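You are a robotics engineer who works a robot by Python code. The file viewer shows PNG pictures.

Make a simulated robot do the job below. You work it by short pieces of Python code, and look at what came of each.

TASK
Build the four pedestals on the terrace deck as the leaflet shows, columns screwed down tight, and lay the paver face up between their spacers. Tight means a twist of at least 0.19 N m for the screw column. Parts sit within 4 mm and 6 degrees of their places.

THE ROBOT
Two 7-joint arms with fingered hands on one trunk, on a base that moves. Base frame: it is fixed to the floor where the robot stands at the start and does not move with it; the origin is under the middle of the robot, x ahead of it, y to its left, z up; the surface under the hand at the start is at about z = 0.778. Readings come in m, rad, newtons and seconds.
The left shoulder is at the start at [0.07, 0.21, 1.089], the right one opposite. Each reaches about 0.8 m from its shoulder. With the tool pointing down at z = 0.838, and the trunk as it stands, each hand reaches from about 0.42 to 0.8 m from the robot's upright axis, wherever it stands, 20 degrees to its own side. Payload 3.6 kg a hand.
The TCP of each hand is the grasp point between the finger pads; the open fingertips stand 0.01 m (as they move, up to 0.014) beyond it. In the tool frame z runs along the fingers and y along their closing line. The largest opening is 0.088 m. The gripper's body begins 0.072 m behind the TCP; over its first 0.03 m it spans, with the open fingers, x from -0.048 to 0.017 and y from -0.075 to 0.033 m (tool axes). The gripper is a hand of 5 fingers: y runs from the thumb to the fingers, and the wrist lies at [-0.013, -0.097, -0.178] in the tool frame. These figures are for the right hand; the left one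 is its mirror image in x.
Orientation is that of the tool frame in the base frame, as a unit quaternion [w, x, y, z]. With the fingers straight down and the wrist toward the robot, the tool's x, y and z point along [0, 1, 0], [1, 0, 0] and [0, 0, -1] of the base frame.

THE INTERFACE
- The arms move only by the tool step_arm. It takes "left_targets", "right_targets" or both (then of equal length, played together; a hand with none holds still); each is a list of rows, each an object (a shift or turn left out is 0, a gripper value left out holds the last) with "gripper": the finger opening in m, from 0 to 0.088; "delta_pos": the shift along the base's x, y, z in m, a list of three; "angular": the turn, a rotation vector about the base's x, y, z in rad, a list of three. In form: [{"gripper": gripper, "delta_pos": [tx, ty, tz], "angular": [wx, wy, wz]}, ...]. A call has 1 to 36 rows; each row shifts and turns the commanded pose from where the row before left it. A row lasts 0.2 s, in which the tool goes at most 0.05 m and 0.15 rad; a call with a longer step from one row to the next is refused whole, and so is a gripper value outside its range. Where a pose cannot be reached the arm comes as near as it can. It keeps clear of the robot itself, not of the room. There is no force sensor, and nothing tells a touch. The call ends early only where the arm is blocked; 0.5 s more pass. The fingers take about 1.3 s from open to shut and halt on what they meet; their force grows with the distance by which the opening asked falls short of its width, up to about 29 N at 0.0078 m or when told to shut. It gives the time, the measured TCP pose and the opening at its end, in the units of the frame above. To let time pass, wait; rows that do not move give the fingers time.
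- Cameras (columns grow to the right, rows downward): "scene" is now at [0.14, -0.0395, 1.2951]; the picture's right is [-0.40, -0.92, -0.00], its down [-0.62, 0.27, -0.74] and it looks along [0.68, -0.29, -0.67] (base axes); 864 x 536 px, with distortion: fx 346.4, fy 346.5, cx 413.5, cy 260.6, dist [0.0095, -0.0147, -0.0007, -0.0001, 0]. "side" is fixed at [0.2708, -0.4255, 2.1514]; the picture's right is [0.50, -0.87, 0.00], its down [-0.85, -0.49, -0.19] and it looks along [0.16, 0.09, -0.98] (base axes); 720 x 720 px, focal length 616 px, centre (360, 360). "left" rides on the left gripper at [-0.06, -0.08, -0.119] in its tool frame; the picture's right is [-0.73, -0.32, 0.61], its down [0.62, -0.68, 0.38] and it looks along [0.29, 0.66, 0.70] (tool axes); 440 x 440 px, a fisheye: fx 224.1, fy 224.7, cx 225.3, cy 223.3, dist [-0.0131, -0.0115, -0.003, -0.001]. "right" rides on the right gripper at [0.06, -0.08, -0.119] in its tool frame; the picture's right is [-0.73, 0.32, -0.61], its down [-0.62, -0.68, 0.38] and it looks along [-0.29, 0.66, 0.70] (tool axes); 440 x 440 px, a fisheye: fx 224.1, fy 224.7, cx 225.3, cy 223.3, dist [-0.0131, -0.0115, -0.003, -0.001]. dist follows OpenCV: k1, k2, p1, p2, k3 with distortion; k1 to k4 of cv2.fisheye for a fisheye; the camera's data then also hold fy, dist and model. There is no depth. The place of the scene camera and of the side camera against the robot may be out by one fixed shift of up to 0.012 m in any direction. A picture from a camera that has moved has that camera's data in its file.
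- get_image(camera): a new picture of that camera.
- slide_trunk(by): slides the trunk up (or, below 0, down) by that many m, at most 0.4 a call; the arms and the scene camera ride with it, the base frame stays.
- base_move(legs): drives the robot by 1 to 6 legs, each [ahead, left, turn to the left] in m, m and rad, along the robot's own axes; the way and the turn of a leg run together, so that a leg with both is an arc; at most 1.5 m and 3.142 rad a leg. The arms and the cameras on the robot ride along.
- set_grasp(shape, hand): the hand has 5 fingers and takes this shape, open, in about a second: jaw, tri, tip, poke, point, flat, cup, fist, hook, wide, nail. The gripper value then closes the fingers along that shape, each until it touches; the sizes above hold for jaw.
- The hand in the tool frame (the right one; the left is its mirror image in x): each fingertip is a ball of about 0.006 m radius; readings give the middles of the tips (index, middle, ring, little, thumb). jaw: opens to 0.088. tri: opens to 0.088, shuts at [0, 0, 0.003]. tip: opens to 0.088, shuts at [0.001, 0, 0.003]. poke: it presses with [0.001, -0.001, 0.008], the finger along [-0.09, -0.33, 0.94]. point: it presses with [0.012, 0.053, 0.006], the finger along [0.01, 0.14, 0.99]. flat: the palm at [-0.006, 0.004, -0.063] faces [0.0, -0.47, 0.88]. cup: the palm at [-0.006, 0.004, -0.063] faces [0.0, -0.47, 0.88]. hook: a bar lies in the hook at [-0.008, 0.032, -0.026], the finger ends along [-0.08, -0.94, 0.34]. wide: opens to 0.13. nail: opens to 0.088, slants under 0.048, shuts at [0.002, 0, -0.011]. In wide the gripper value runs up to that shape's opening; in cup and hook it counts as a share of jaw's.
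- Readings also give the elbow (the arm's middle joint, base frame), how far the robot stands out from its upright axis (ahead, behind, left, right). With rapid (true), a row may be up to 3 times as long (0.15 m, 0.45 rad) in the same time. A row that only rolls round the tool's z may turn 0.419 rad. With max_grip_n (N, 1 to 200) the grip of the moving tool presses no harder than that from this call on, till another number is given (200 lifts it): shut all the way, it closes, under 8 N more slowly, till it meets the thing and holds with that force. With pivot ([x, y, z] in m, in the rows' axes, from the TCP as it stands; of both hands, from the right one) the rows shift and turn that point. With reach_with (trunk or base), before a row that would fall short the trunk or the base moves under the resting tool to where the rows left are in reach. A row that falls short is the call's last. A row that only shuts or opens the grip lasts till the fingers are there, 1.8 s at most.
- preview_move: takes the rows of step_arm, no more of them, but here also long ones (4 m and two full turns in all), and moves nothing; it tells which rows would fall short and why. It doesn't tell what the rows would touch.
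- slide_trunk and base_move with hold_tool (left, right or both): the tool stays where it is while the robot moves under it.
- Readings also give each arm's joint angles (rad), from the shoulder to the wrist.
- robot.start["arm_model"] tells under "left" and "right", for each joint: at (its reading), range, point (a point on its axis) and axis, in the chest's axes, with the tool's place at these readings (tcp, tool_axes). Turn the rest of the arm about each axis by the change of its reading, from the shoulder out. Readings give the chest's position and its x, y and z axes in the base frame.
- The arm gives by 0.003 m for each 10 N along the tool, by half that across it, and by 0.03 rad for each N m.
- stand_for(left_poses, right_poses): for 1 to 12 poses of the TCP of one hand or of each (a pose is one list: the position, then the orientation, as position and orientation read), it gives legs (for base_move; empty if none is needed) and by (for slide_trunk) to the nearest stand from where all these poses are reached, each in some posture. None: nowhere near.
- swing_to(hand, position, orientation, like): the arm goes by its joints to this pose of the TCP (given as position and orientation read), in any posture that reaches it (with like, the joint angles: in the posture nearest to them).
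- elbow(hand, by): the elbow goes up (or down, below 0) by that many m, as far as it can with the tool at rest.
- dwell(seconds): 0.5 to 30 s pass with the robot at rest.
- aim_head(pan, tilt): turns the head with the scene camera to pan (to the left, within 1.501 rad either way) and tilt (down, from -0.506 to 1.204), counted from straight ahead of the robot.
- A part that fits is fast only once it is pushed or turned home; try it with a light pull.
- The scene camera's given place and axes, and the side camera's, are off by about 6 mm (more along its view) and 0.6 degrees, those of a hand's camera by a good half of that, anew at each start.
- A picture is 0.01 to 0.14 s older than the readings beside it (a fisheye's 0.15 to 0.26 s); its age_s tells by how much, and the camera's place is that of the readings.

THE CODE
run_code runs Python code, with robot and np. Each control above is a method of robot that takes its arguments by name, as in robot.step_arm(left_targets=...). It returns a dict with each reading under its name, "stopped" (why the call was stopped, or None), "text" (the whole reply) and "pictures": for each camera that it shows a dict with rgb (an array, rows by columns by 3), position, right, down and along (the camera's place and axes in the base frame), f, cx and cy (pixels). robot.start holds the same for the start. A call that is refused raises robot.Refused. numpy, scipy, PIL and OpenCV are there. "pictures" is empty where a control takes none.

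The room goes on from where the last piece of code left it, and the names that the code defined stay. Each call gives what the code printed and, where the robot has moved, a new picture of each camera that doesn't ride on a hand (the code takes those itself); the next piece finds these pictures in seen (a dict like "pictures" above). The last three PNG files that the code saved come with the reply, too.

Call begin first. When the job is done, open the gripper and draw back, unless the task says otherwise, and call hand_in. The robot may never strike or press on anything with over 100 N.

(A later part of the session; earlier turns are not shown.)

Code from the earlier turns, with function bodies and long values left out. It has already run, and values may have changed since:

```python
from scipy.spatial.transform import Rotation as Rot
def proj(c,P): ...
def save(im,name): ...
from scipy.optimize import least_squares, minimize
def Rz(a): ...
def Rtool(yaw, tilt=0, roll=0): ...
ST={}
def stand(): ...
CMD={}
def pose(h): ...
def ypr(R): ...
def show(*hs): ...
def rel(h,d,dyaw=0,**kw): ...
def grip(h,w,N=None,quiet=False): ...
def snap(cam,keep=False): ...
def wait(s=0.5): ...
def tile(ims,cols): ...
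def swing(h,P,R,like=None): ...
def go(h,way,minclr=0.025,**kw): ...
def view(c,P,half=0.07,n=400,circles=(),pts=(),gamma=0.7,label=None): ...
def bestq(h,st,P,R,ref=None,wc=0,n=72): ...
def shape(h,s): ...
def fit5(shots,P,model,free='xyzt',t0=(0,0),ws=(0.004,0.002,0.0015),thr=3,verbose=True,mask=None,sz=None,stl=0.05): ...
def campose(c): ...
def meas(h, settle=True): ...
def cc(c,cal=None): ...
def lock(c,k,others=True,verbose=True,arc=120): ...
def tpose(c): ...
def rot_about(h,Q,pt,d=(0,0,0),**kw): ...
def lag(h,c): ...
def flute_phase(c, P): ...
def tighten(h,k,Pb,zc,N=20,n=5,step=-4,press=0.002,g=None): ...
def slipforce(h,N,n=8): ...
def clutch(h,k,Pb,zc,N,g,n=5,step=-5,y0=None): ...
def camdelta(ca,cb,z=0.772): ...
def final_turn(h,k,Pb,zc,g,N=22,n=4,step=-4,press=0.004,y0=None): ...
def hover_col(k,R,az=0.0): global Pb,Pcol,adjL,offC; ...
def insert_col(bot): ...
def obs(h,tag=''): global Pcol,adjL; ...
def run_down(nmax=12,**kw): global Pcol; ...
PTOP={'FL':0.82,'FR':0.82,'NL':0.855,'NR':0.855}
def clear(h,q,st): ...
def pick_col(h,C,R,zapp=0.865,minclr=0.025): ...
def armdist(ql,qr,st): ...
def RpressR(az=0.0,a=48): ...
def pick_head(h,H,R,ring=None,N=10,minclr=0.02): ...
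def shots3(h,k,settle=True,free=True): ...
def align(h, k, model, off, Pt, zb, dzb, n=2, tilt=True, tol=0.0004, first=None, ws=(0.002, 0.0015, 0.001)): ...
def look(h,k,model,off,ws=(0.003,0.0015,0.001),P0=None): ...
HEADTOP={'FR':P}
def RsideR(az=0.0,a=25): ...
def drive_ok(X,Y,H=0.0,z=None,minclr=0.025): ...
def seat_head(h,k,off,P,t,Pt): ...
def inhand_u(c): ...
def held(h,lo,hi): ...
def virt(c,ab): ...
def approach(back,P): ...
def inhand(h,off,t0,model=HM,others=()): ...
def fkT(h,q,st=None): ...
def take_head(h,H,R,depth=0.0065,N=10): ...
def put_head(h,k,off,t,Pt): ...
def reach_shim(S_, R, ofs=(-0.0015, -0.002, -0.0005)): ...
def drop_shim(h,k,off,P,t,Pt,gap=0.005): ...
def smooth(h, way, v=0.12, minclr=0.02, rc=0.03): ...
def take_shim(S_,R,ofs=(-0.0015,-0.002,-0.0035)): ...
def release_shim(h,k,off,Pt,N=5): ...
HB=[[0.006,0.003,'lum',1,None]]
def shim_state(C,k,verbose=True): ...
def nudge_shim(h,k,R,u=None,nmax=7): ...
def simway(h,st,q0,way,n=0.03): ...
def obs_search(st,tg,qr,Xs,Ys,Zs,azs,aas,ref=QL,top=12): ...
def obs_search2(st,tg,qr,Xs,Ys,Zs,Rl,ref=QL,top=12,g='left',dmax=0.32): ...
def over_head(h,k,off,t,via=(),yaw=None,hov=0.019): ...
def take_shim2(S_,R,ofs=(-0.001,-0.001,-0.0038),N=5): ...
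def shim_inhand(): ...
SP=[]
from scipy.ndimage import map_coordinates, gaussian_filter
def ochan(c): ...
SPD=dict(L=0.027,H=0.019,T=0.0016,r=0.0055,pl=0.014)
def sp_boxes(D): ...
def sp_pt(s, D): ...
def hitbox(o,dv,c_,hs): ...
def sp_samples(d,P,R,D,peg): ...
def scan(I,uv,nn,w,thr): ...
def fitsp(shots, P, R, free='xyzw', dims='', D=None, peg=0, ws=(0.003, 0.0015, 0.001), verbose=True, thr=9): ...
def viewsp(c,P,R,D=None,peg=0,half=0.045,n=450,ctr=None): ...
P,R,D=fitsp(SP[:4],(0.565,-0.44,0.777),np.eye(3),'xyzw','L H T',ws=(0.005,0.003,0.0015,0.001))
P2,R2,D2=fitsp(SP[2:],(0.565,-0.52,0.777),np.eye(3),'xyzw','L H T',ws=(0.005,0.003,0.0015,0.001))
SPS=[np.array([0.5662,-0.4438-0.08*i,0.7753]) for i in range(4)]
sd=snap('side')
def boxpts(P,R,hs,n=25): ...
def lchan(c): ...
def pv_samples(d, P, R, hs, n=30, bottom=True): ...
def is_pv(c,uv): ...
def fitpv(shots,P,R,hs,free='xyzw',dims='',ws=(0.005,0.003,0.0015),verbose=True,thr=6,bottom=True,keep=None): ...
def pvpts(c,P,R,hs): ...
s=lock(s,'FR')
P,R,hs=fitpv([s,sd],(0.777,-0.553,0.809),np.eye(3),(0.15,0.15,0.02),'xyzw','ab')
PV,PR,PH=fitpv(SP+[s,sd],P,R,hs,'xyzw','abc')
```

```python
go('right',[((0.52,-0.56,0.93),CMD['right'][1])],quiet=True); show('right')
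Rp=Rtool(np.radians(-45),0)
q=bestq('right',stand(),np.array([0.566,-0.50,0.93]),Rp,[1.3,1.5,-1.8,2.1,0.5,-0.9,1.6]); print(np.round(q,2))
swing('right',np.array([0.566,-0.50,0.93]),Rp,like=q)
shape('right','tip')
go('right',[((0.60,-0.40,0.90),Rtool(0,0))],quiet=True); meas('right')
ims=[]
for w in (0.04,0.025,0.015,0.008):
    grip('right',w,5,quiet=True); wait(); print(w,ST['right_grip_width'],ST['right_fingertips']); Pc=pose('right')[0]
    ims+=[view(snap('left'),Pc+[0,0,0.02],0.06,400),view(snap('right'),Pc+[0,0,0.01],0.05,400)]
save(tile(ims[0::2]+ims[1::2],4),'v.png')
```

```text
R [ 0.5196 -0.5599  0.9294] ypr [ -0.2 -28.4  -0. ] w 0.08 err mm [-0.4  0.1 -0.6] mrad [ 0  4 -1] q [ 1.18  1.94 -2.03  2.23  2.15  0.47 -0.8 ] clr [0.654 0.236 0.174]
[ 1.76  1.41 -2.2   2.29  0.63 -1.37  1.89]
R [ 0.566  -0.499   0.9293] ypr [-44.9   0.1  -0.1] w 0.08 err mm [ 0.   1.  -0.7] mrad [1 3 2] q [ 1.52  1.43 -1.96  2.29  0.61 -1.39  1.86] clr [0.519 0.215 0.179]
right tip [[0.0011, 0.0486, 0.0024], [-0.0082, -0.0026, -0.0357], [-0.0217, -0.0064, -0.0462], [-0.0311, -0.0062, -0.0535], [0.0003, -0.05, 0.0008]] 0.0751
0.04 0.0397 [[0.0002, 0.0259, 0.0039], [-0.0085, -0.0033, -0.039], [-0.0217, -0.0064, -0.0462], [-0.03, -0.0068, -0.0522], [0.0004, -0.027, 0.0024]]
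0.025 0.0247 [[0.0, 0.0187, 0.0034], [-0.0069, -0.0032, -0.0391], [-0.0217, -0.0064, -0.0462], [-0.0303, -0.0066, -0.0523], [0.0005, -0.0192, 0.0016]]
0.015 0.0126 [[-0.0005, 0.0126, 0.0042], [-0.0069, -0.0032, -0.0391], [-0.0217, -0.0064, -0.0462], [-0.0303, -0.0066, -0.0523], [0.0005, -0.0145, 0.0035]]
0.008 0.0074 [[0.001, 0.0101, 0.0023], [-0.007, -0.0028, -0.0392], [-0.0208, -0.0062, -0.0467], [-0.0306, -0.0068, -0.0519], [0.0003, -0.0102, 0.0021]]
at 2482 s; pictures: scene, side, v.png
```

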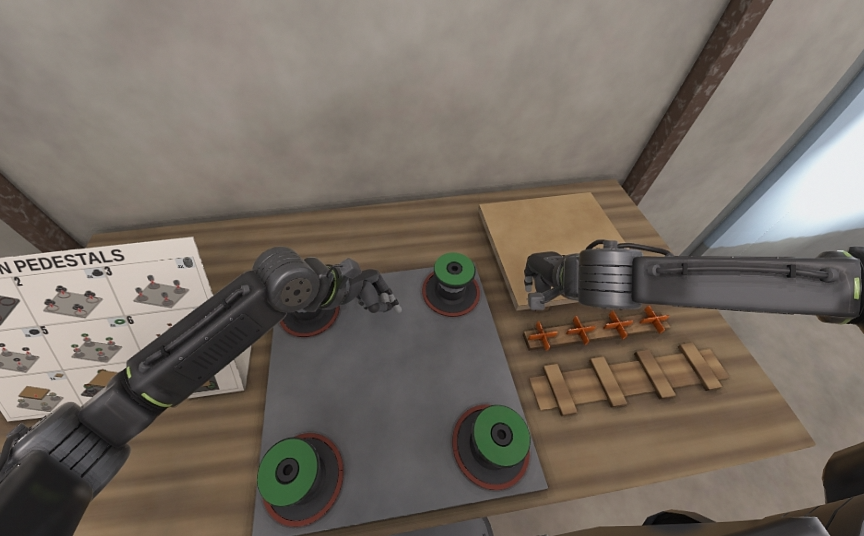

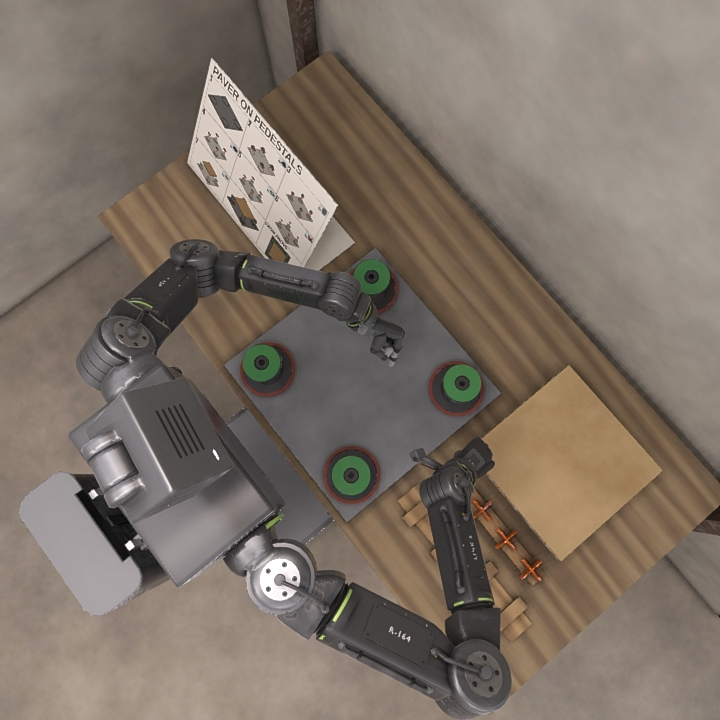

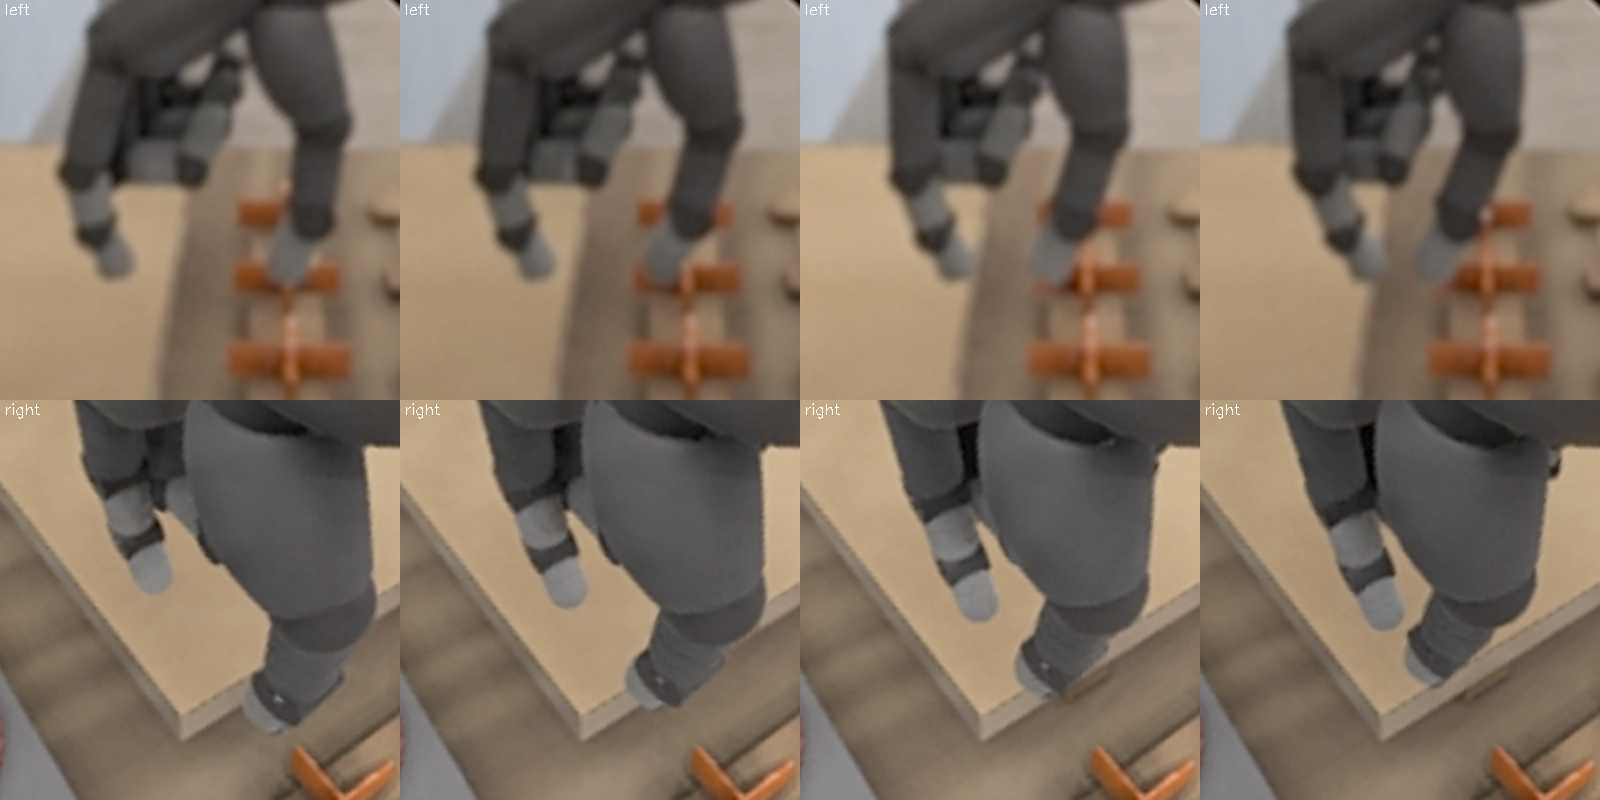

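```python
h='right'
OFS=np.array([0.0005,0.0,0.0122])   # spacer origin (underside centre) in the tool
def to_spacer(P,R=Rp,w=0.022):
    grip(h,w,5,quiet=True); P=np.array(P); o=R@OFS
    smooth(h,[((P[0]-o[0],P[1]-o[1],max(0.86,min(0.90,CMD[h][0][2]))),R),(P-o+[0,0,0.03],R)],v=0.15); c1=meas(h)
    P,Rs_,_=fitsp([c1],P,np.eye(3),'xyw')
    go(h,[(P-o+[0,0,0.018],R)],step=0.008,quiet=True); c2=meas(h); P,Rs_,_=fitsp([c2],P,Rs_,'xyzw',ws=(0.002,0.001))
    go(h,[(P-o+[0,0,0.004],R)],step=0.006,quiet=True); c3=meas(h); P,Rs_,_=fitsp([c3],P,Rs_,'xyzw',ws=(0.002,0.001))
    Pc,Rc=campose(c3); e=P-Rc@OFS-Pc; print('  to go',np.round(e*1000,1))
    rel(h,np.clip(e,-0.005,0.005),step=0.002,quiet=True); wait(); c4=snap(h); P,Rs_,_=fitsp([c4],P,Rs_,'xyzw',ws=(0.002,0.001)); Pc,Rc=campose(c4)
    print('  rel',np.round(Rc.T@(P-Pc)*1000,1),'yaw',np.round(ypr(Rc),1),'lag',*lag(h,c4),np.round(ST[h+'_fingertips'],4)[[0,4]].tolist())
    save(tile([viewsp(c_,P,Rs_,n=400) for c_ in (c1,c2,c3,c4)],4),'v.png'); return P,Rs_
P,Rs_=to_spacer(SPS[3]); show(h)
```

```text
sp [ 0.566  -0.683   0.7753] rot deg [ 0.   0.  -0.5] {} n [86] inl 84 med 0.12
  sp [ 0.5672 -0.681   0.7769] rot deg [ 0.   0.  -0.4] {} n [73] inl 64 med 0.17
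  sp [ 0.5671 -0.6819  0.7763] rot deg [ 0.   0.  -0.7] {} n [60] inl 53 med 0.26
  to go [ 0.1  0.7 -3.8]
  sp [ 0.5667 -0.6832  0.777 ] rot deg [ 0.   0.  -0.4] {} n [57] inl 49 med 0.2
  rel [ 0.5  0.1 13.5] yaw [-45.   -0.   -0.1] lag [-0.6 -1.9  1.5] [-1.2 -1.9  2.3] [[0.0002, 0.0174, 0.0022], [0.0001, -0.0166, 0.0023]]
R [ 0.5664 -0.6817  0.7894] ypr [-45.1  -0.1  -0.1] w 0.0214 err mm [-0.4 -0.2  0.4] mrad [-2 -2 -1] q [ 1.25  1.42 -2.08  1.6   0.45 -0.65  1.83] clr [0.678 0.259 0.04 ]
at 2491 s; pictures: scene, side, v.png
```

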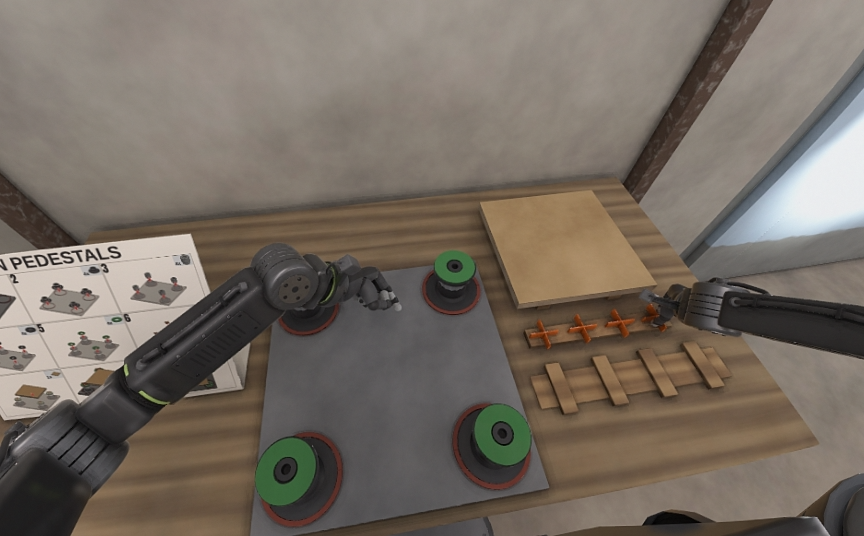

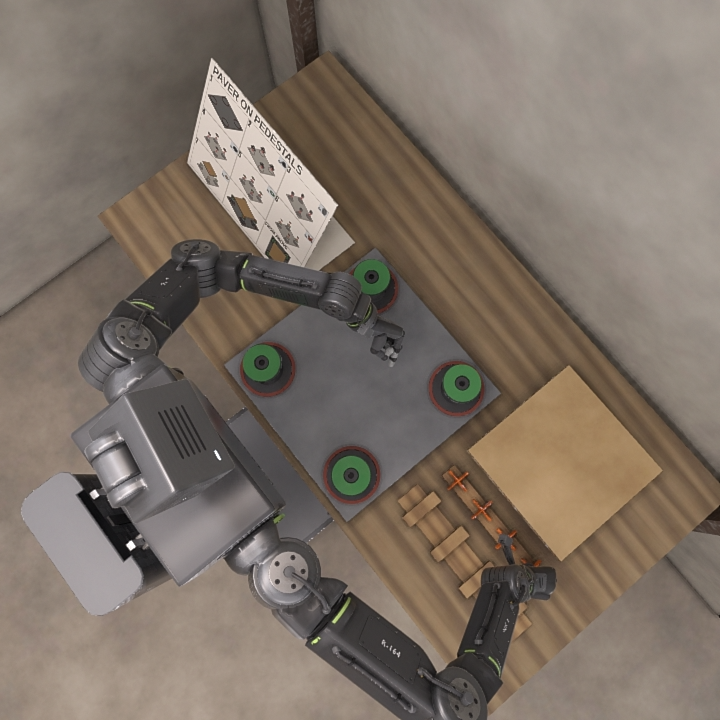

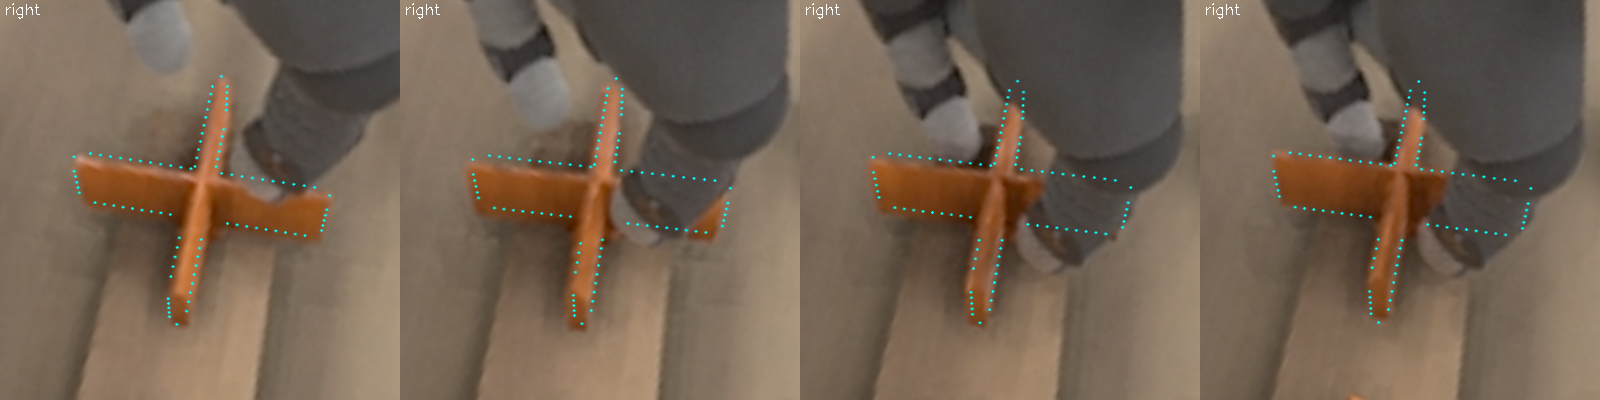

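```python
def sp_inhand(off,Rrel,others=(),peg=0,free='xyztw',verbose=True):
    c=snap(h); Pc,Rc=campose(c); C=[c]+[snap(o) for o in others]
    P,R,_=fitsp(C,Pc+Rc@off,Rc@Rrel,free,peg=peg,ws=(0.0025,0.0012,0.001),verbose=False); o=Rc.T@(P-Pc)
    if verbose: print('  in hand',np.round(o*1000,1),'rot',np.round(np.degrees(Rot.from_matrix(R).as_rotvec()),1),'w',ST[h+'_grip_width'],np.round(np.array(ST[h+'_fingertips'])[[0,4]]*1000,1).tolist())
    return o,Rc.T@R,viewsp(c,P,R,peg=peg,n=400)
rel(h,(0,0,-0.002),quiet=True); grip(h,0.0,5,quiet=True); wait()
Rrel=Rp.T@np.eye(3); ims=[]
offP,Rrel,im=sp_inhand(OFS,Rrel); ims.append(im)
rel(h,(0,0,0.006),step=0.003,quiet=True); wait(); offP,Rrel,im=sp_inhand(offP,Rrel); ims.append(im)
rel(h,(0,0,0.014),step=0.004,quiet=True); wait(); offP,Rrel,im=sp_inhand(offP,Rrel); ims.append(im)
wait(2.5); offP,Rrel,im=sp_inhand(offP,Rrel); ims.append(im)
save(tile(ims,4),'v.png')
```

```text
in hand [ 0.1 -0.5 12.2] rot [-0.6  2.2  2.3] w 0.0058 [[0.9, 10.9, 4.4], [0.1, -8.9, 3.4]]
  in hand [ 0.3 -0.8 11.8] rot [-5.   3.7  0.9] w 0.0087 [[1.5, 8.5, 2.9], [0.7, -10.6, 2.4]]
  in hand [ 1.1 -1.4 11.4] rot [-2.1  2.5  0.3] w 0.008 [[1.5, 8.5, 2.9], [-0.9, -9.3, 2.0]]
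  in hand [ 0.8 -1.  12.4] rot [-1.9  3.7 -0.5] w 0.0062 [[0.9, 10.0, 4.0], [0.6, -10.5, 2.8]]
at 2500 s; pictures: scene, side, v.png
```

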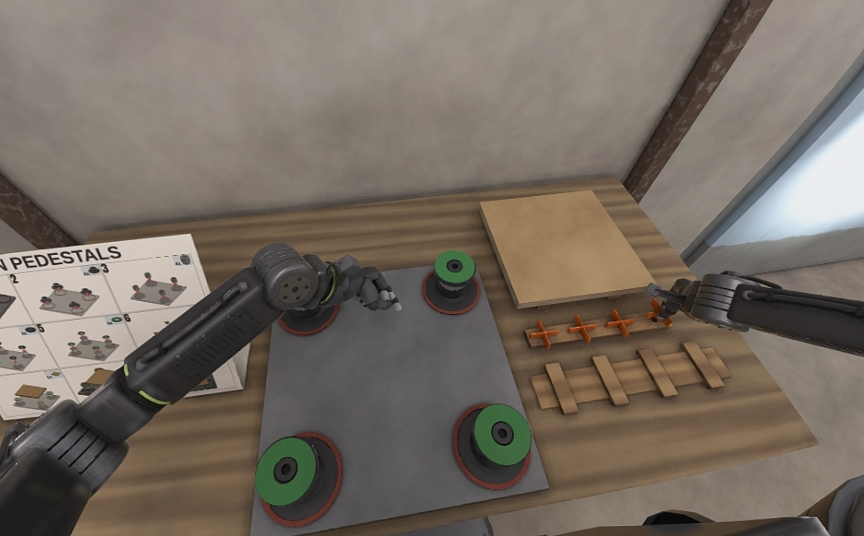

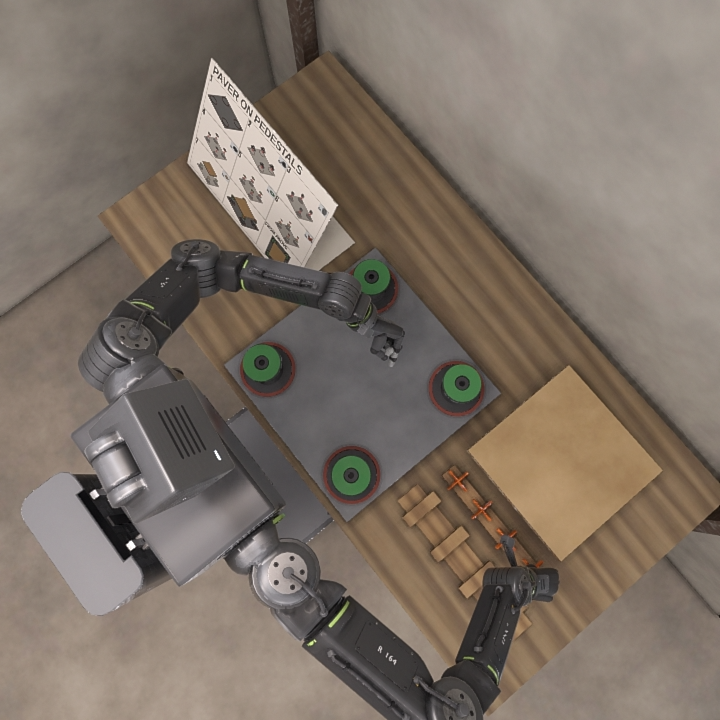

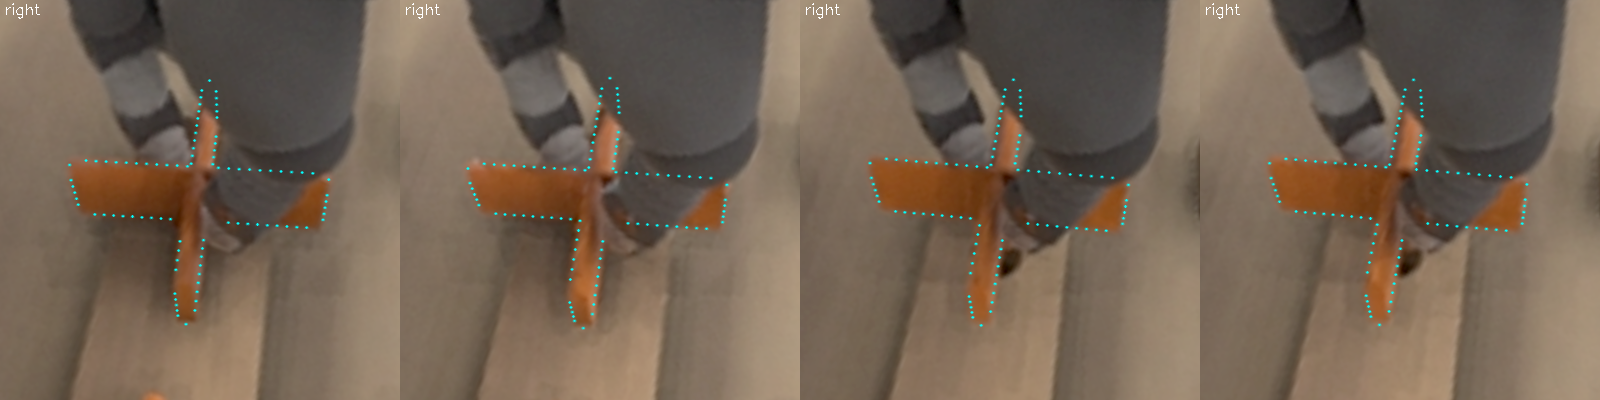

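```python
for i in range(2):
    wait(2.5); offP,Rrel,im=sp_inhand(offP,Rrel)
assert 0.010<offP[2]<0.0145
k='FR'; P0=CMD[h][0]; R45=Rtool(np.radians(45),0); Pt=np.array([*HEADTOP[k][:2],0.865])
smooth(h,[((P0[0],P0[1],0.85),Rp),((0.57,-0.60,0.90),Rtool(np.radians(-25),0)),((0.62,-0.42,0.915),Rtool(np.radians(20),0)),((Pt[0],Pt[1],0.915),R45)]); show(h)
C=shots3(h,k); Pc,Rc=tpose(C[0])
P,R,D=fitsp(C,Pc+Rc@offP,Rc@Rrel,'xyztw')
save(tile([viewsp(c_,P,R,n=500,peg=1,ctr=P-[0,0,0.012],half=0.05) for c_ in C],3),'v.png')
```

```text
in hand [ 0.8 -1.6 11.4] rot [-0.6  5.1  0.7] w 0.007 [[0.9, 10.0, 4.0], [0.3, -9.5, 1.6]]
  in hand [ 0.7 -1.3 12.3] rot [-1.1  2.8  2.1] w 0.0074 [[0.5, 8.9, 4.1], [0.3, -9.5, 1.6]]
R [ 0.6976 -0.2872  0.9169] ypr [45.  -0.   0.2] w 0.0054 err mm [1.  1.7 1.9] mrad [2 2 8] q [ 1.58  0.88 -1.97  1.76  1.37 -0.55  0.21] clr [0.374 0.142 0.167]
  sp [ 0.697  -0.2886  0.9053] rot deg [-3.7  1.  91. ] {} n [68, 35, 54] inl 120 med 0.28
at 2511 s; pictures: scene, side, v.png
```

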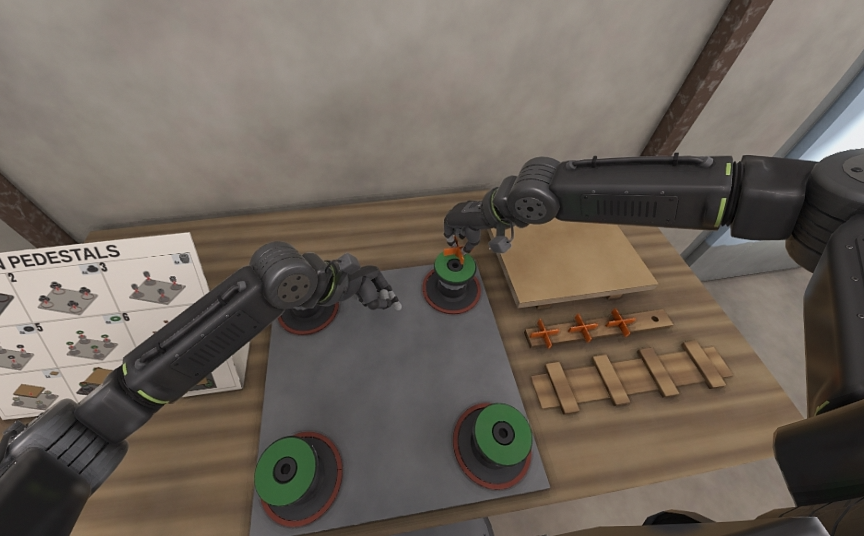

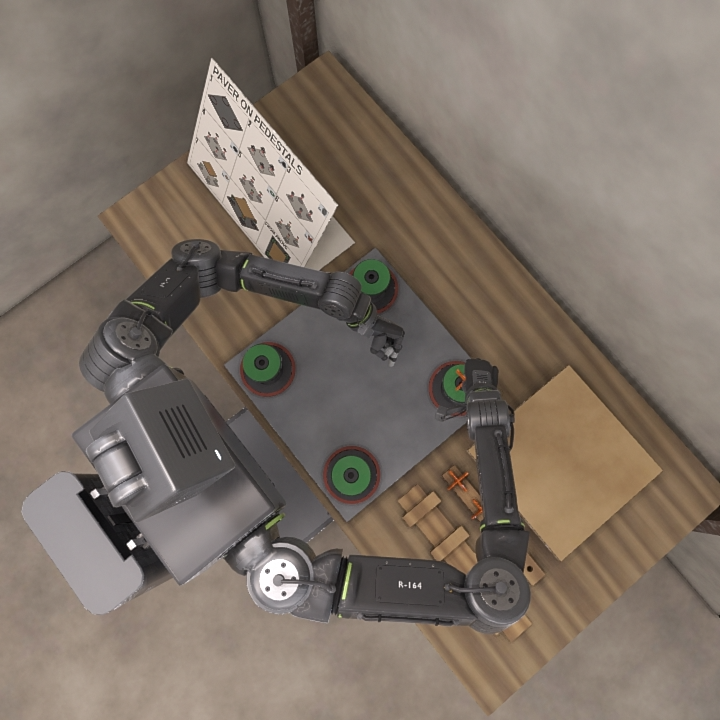

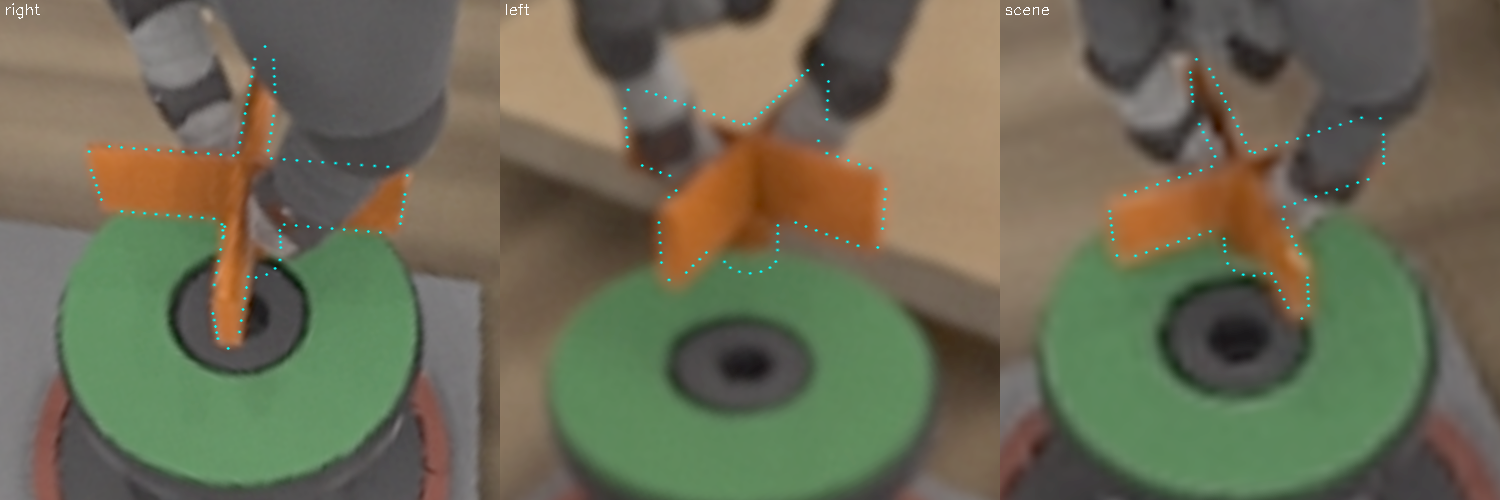

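```python
SPD['pl']=0.008; SPD['r']=0.005
P,R,D=fitsp(C,P,R,'xyztw','r pl',peg=1,ws=(0.002,0.001,0.001))
def hole(C,k):
    Q,_=fit5(C,np.array([*HEADTOP[k][:2],0.8618]),HB,'xy',ws=(0.002,0.0015,0.001),verbose=False); return np.array([Q[0],Q[1],0.8652])
print(HB); HOLE={k:hole(C,k)}; print(HOLE)
def sq(R):
    y=np.arctan2(R[1,0]-R[0,1],R[0,0]+R[1,1]); return Rz(np.round(y/(np.pi/2))*np.pi/2)@R.T   # turn that squares and levels
def sp_look(k,off,Rrel,free=True,peg=1):
    C=shots3(h,k,free=free); Pc,Rc=tpose(C[0]); P,R,_=fitsp(C,Pc+Rc@off,Rc@Rrel,'xyztw',peg=peg,ws=(0.002,0.001,0.001),verbose=False)
    return Rc.T@(P-Pc),Rc.T@R,P,R,Pc,C
def sp_align(k,off,Rrel,gap,n=3,tol=0.0004):
    for i in range(n+1):
        off,Rrel,P,R,Pc,C=sp_look(k,off,Rrel); bot=P+R@[0,0,-SPD['pl']]; e=HOLE[k]+[0,0,gap]-bot; Q=sq(R); rv=Rot.from_matrix(Q).as_rotvec()
        print('  peg to go',np.round(e*1000,1),'turn',np.round(np.degrees(rv),1),'off',np.round(off*1000,1))
        if i==n or (np.hypot(*e[:2])<tol and abs(e[2])<0.0012 and np.hypot(*rv[:2])<0.025 and abs(rv[2])<0.015): break
        rot_about(h,Q if np.linalg.norm(rv)>0.012 else np.eye(3),bot+CMD[h][0]-Pc,e,step=0.008,quiet=True)
    save(tile([viewsp(c_,P,R,n=450,peg=1,ctr=HOLE[k]+[0,0,0.008],half=0.045) for c_ in C],3),'v.png')
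    return off,Rrel
Pc,Rc=tpose(C[0]); offP=Rc.T@(P-Pc); Rrel=Rc.T@R; SPD.update(r=float(D['r']),pl=float(D['pl']))
offP,Rrel=sp_align(k,offP,Rrel,0.008,n=2)
```

```text
sp [ 0.697  -0.2885  0.9053] rot deg [-3.6  0.9 91. ] {'r': np.float64(5.76), 'pl': np.float64(8.16)} n [74, 39, 59] inl 138 med 0.28
[[0.006, 0.003, 'lum', 1, None]]
{'FR': array([ 0.6972, -0.2863,  0.8652])}
  peg to go [ -0.1   2.8 -23.4] turn [ 3.   1.5 -1.2] off [ 0.5 -0.8 12.5]
  peg to go [ 1.7 -0.1 -0.1] turn [-0.4 -1.1  0.1] off [ 0.7 -1.  12.3]
  peg to go [-0.5 -0.2  1.2] turn [ 0.1 -0.  -0.5] off [ 0.5 -0.7 12.7]
at 2514 s; pictures: scene, side, v.png
```

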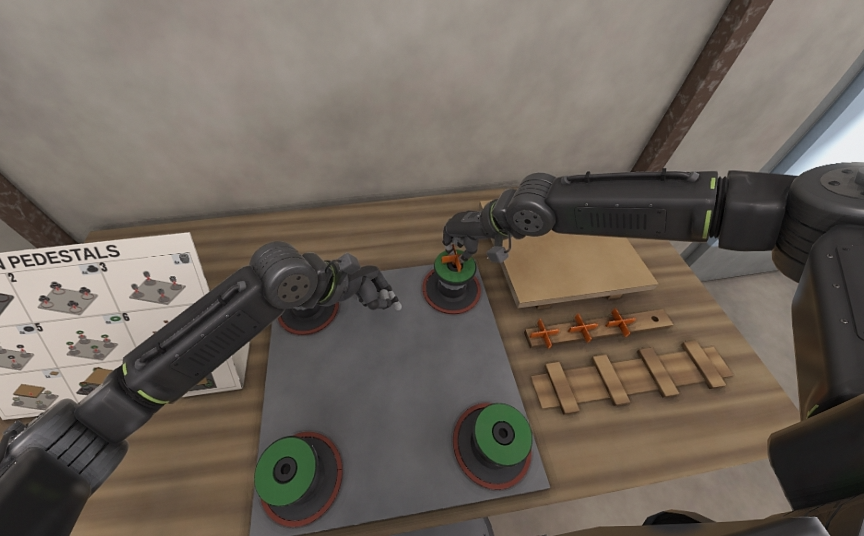

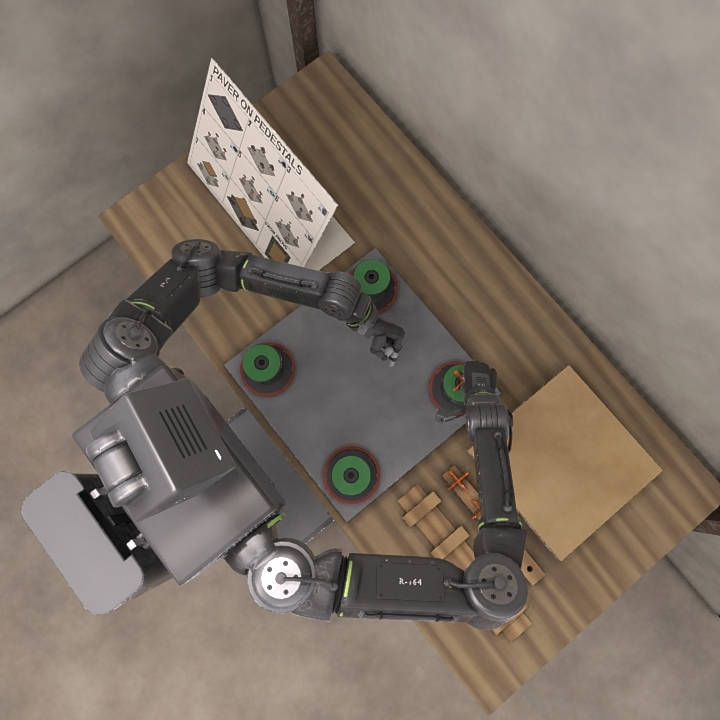

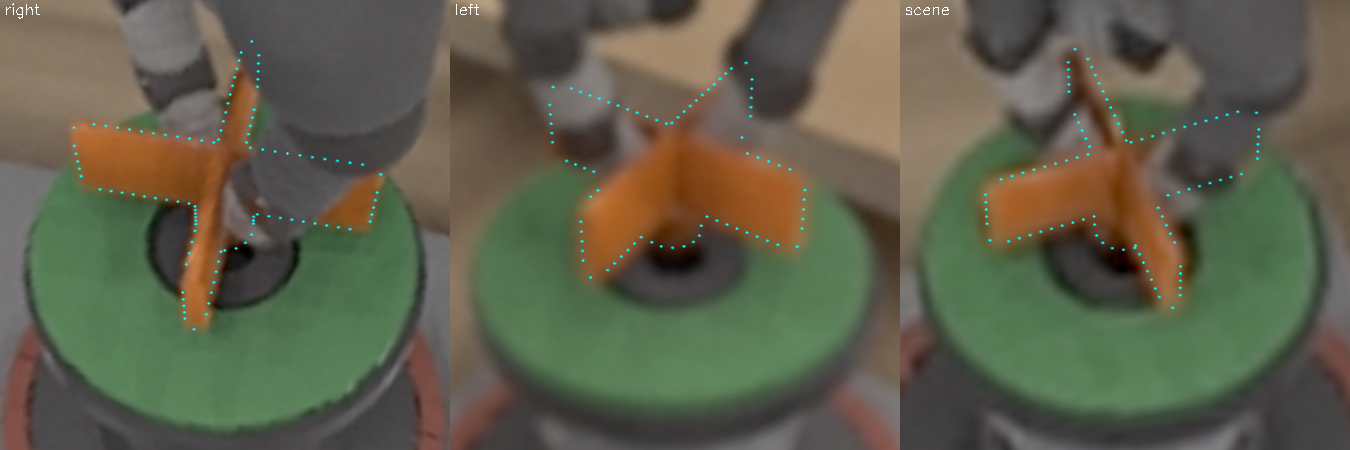

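```python
offP,Rrel=sp_align(k,offP,Rrel,0.002,n=3)
def sp_down(k,off,Rrel,steps):
    ims=[]
    for dz in steps:
        rel(h,(0,0,-dz),step=0.002,quiet=True,check=False); off,Rrel,P,R,Pc,C=sp_look(k,off,Rrel,free=False,peg=0)
        print('  over hub',np.round((P-HOLE[k])*1000,1),'turn',np.round(np.degrees(Rot.from_matrix(sq(R)).as_rotvec()),1),'off',np.round(off*1000,1),'lag',*lag(h,C[0]))
        ims.append([viewsp(c_,P,R,n=400,ctr=HOLE[k]+[0,0,0.008],half=0.045) for c_ in C[:2]])
    save(tile([i[0] for i in ims]+[i[1] for i in ims],len(ims)),'v1.png'); return off,Rrel,P,R
offP,Rrel,P,R=sp_down(k,offP,Rrel,[0.003,0.002])
```

```text
peg to go [-0.5 -0.2 -5.1] turn [ 0.2  0.  -0.5] off [ 0.5 -0.8 12.6]
  peg to go [ 0.8 -0.3 -0.1] turn [ 0.2 -0.1 -0.6] off [ 0.5 -0.8 12.6]
  peg to go [-0.6  0.1  0.7] turn [ 0.1 -0.  -0.6] off [ 0.4 -0.7 12.9]
  peg to go [ 0.2  0.3 -0.4] turn [ 0.3  0.1 -0.5] off [ 0.5 -0.8 12.6]
  over hub [-0.2 -0.5  7.7] turn [ 0.3 -0.7 -0.7] off [ 0.5 -0.8 12.7] lag [-0.7 -1.2  0.3] [ 1.2 -0.5 -1.1]
  over hub [-0.4 -0.6  5.4] turn [-0.3 -0.5 -0.5] off [ 0.7 -0.9 12.5] lag [-1.9  0.3  0. ] [ 1.2  0.8 -1.7]
at 2520 s; pictures: scene, side, v.png, v1.png
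```

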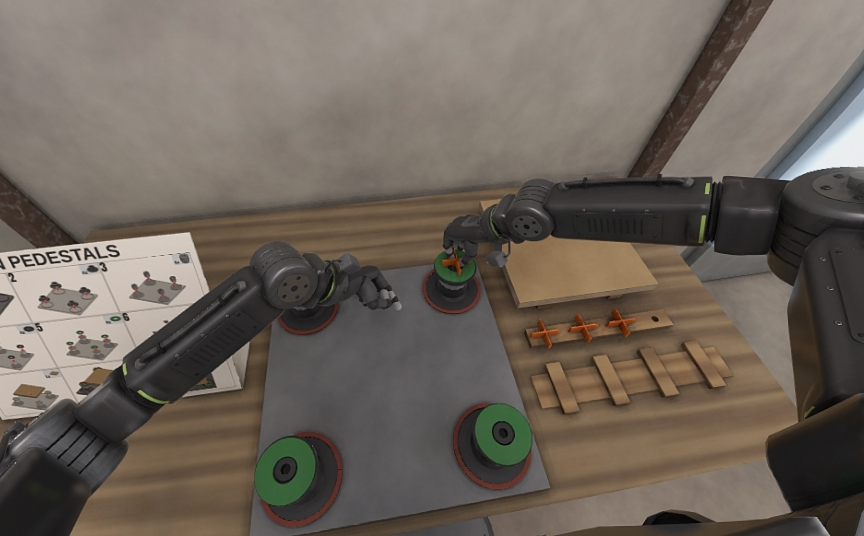

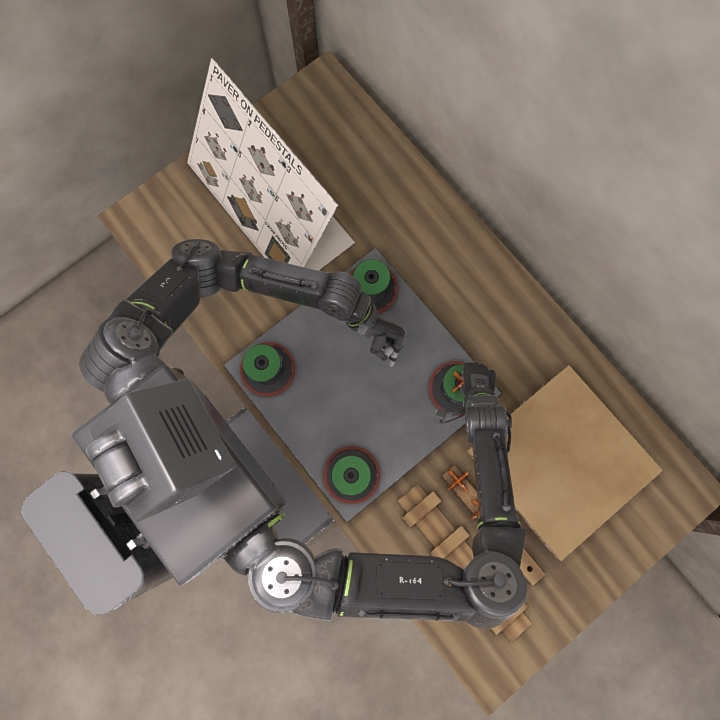

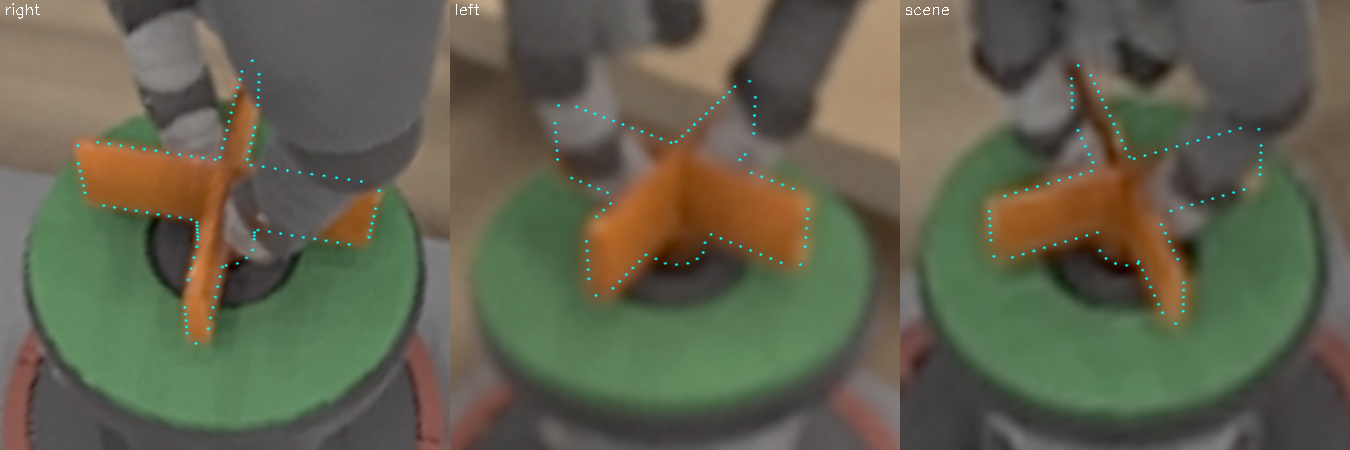

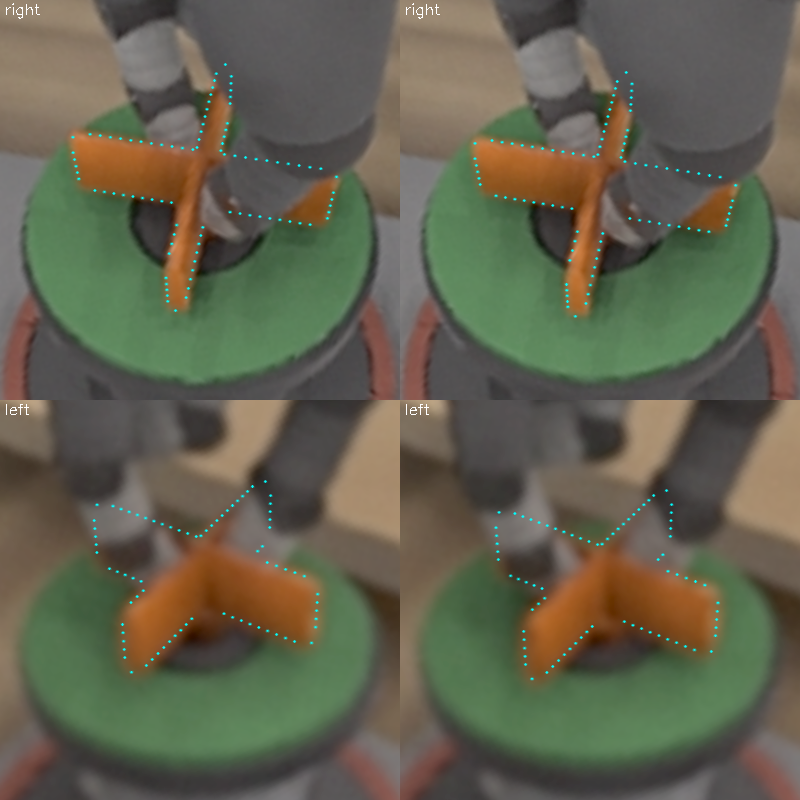

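```python
rot_about(h,Rz(np.radians(-0.5)),CMD[h][0],np.array([0.0002,0.0003,0]),quiet=True,check=False)
offP,Rrel,P,R=sp_down(k,offP,Rrel,[0.002,0.002,0.0015,0.001])
```

```text
over hub [-0.  -0.2  3.6] turn [ 0.3 -0.2 -0.1] off [ 0.5 -0.9 12.5] lag [-1.1  0.6 -0.8] [ 0.2  1.9 -1.6]
  over hub [0.1 0.2 1.6] turn [ 0.4 -0.5 -0.1] off [ 0.5 -1.  12.4] lag [ 0.1  0.5 -1.7] [3.2 0.3 0.4]
  over hub [-0. -0.  1.] turn [ 0.3 -0.2 -0.1] off [ 0.5 -0.9 11.8] lag [-0.7  1.4  0.2] [2.4 1.3 0.5]
  over hub [ 0.1 -0.   1.1] turn [ 0.5 -0.  -0.1] off [ 0.7 -1.2 11.6] lag [-0.2  1.5  1. ] [2.6 1.4 0.6]
at 2525 s; pictures: scene, side, v1.png
```

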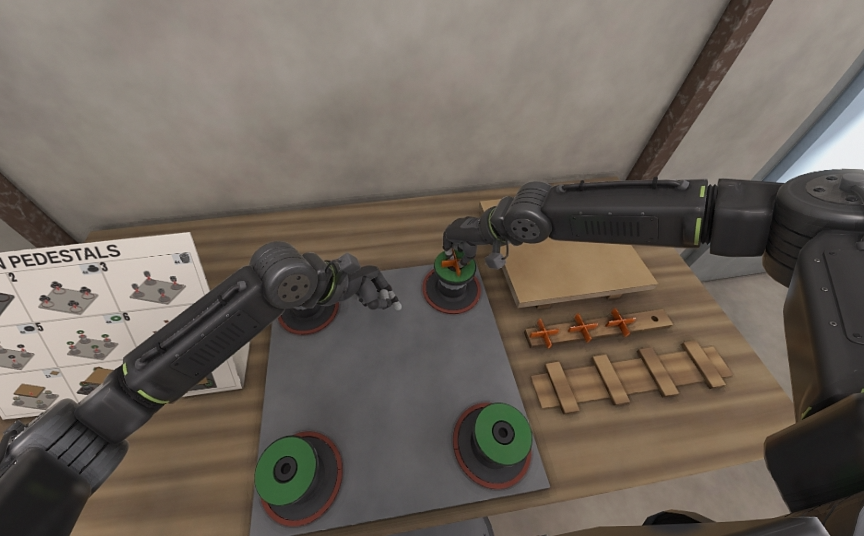

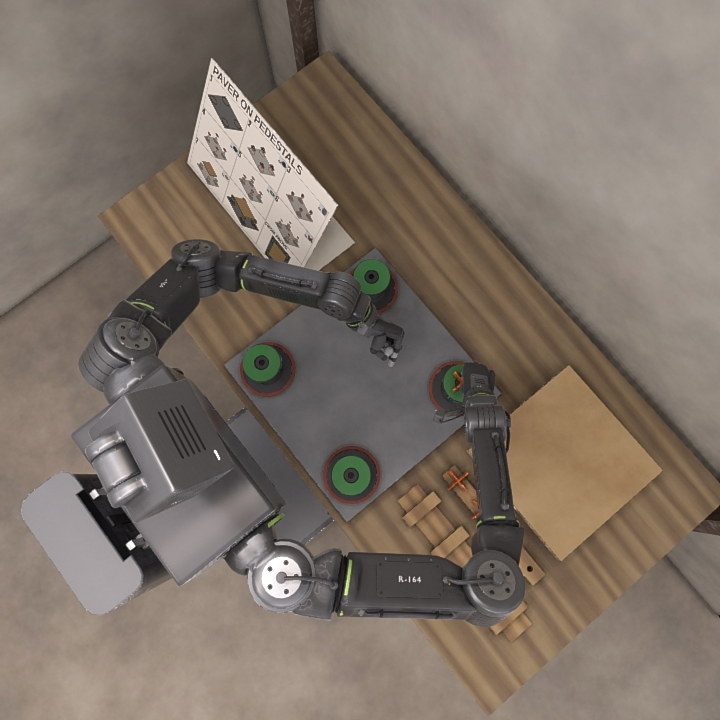

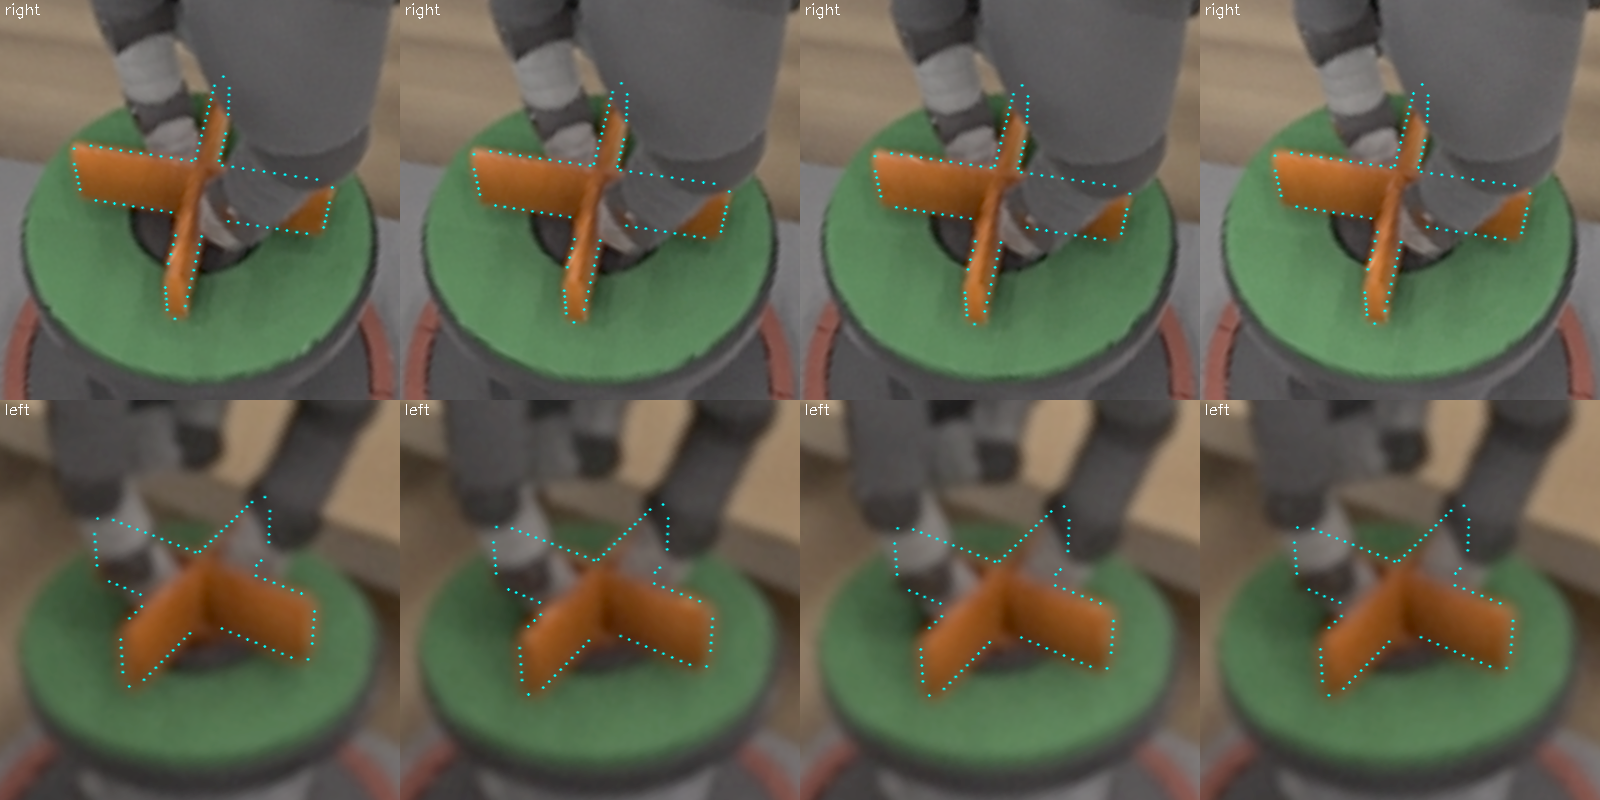

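```python
offP,Rrel,P,R=sp_down(k,offP,Rrel,[0.0015,0.001,-0.003])
SPP={}
def sp_release(k,P,R):
    for w in (0.012,0.016,0.022): grip(h,w,5,quiet=True)
    rel(h,(0,0,0.018),step=0.006,quiet=True); rel(h,(0,0,0.022),step=0.012,quiet=True)
    C=shots3(h,k); P,R,_=fitsp(C,P,R,'xyztw',ws=(0.002,0.001,0.001)); print('  turn',np.round(np.degrees(Rot.from_matrix(sq(R)).as_rotvec()),1)); SPP[k]=(P,R); PTOP[k]=0.883; shim_state(C,k)
    save(tile([viewsp(c_,P,R,n=450,half=0.05) for c_ in C],3),'v.png')
sp_release(k,P,R)
```

```text
over hub [-0.1 -0.   1.1] turn [ 0.3 -0.3 -0.1] off [ 0.7 -1.3 11.3] lag [-0.2  1.   1.8] [ 2.4 -1.2 -0.6]
  over hub [ 0.  -0.   0.9] turn [ 0.3 -0.3 -0.1] off [ 0.6 -1.2 11.2] lag [-0.2  1.1  2.6] [ 2.5 -1.4 -0.7]
  over hub [0.1 0.  1.1] turn [ 0.4 -0.1 -0.1] off [ 0.5 -1.1 11.9] lag [-0.6  0.9  0.2] [ 1.7  0.8 -0. ]
  sp [ 0.6972 -0.2861  0.8663] rot deg [ 0.1  0.3 90.5] {} n [91, 78, 91] inl 244 med 0.15
  turn [ 0.1 -0.3 -0.5]
  shim [ 0.6983 -0.2856  0.8656] tilt [-0.   0.1] off hub [-2.6  3.4]
at 2533 s; pictures: scene, side, v1.png, v.png
```

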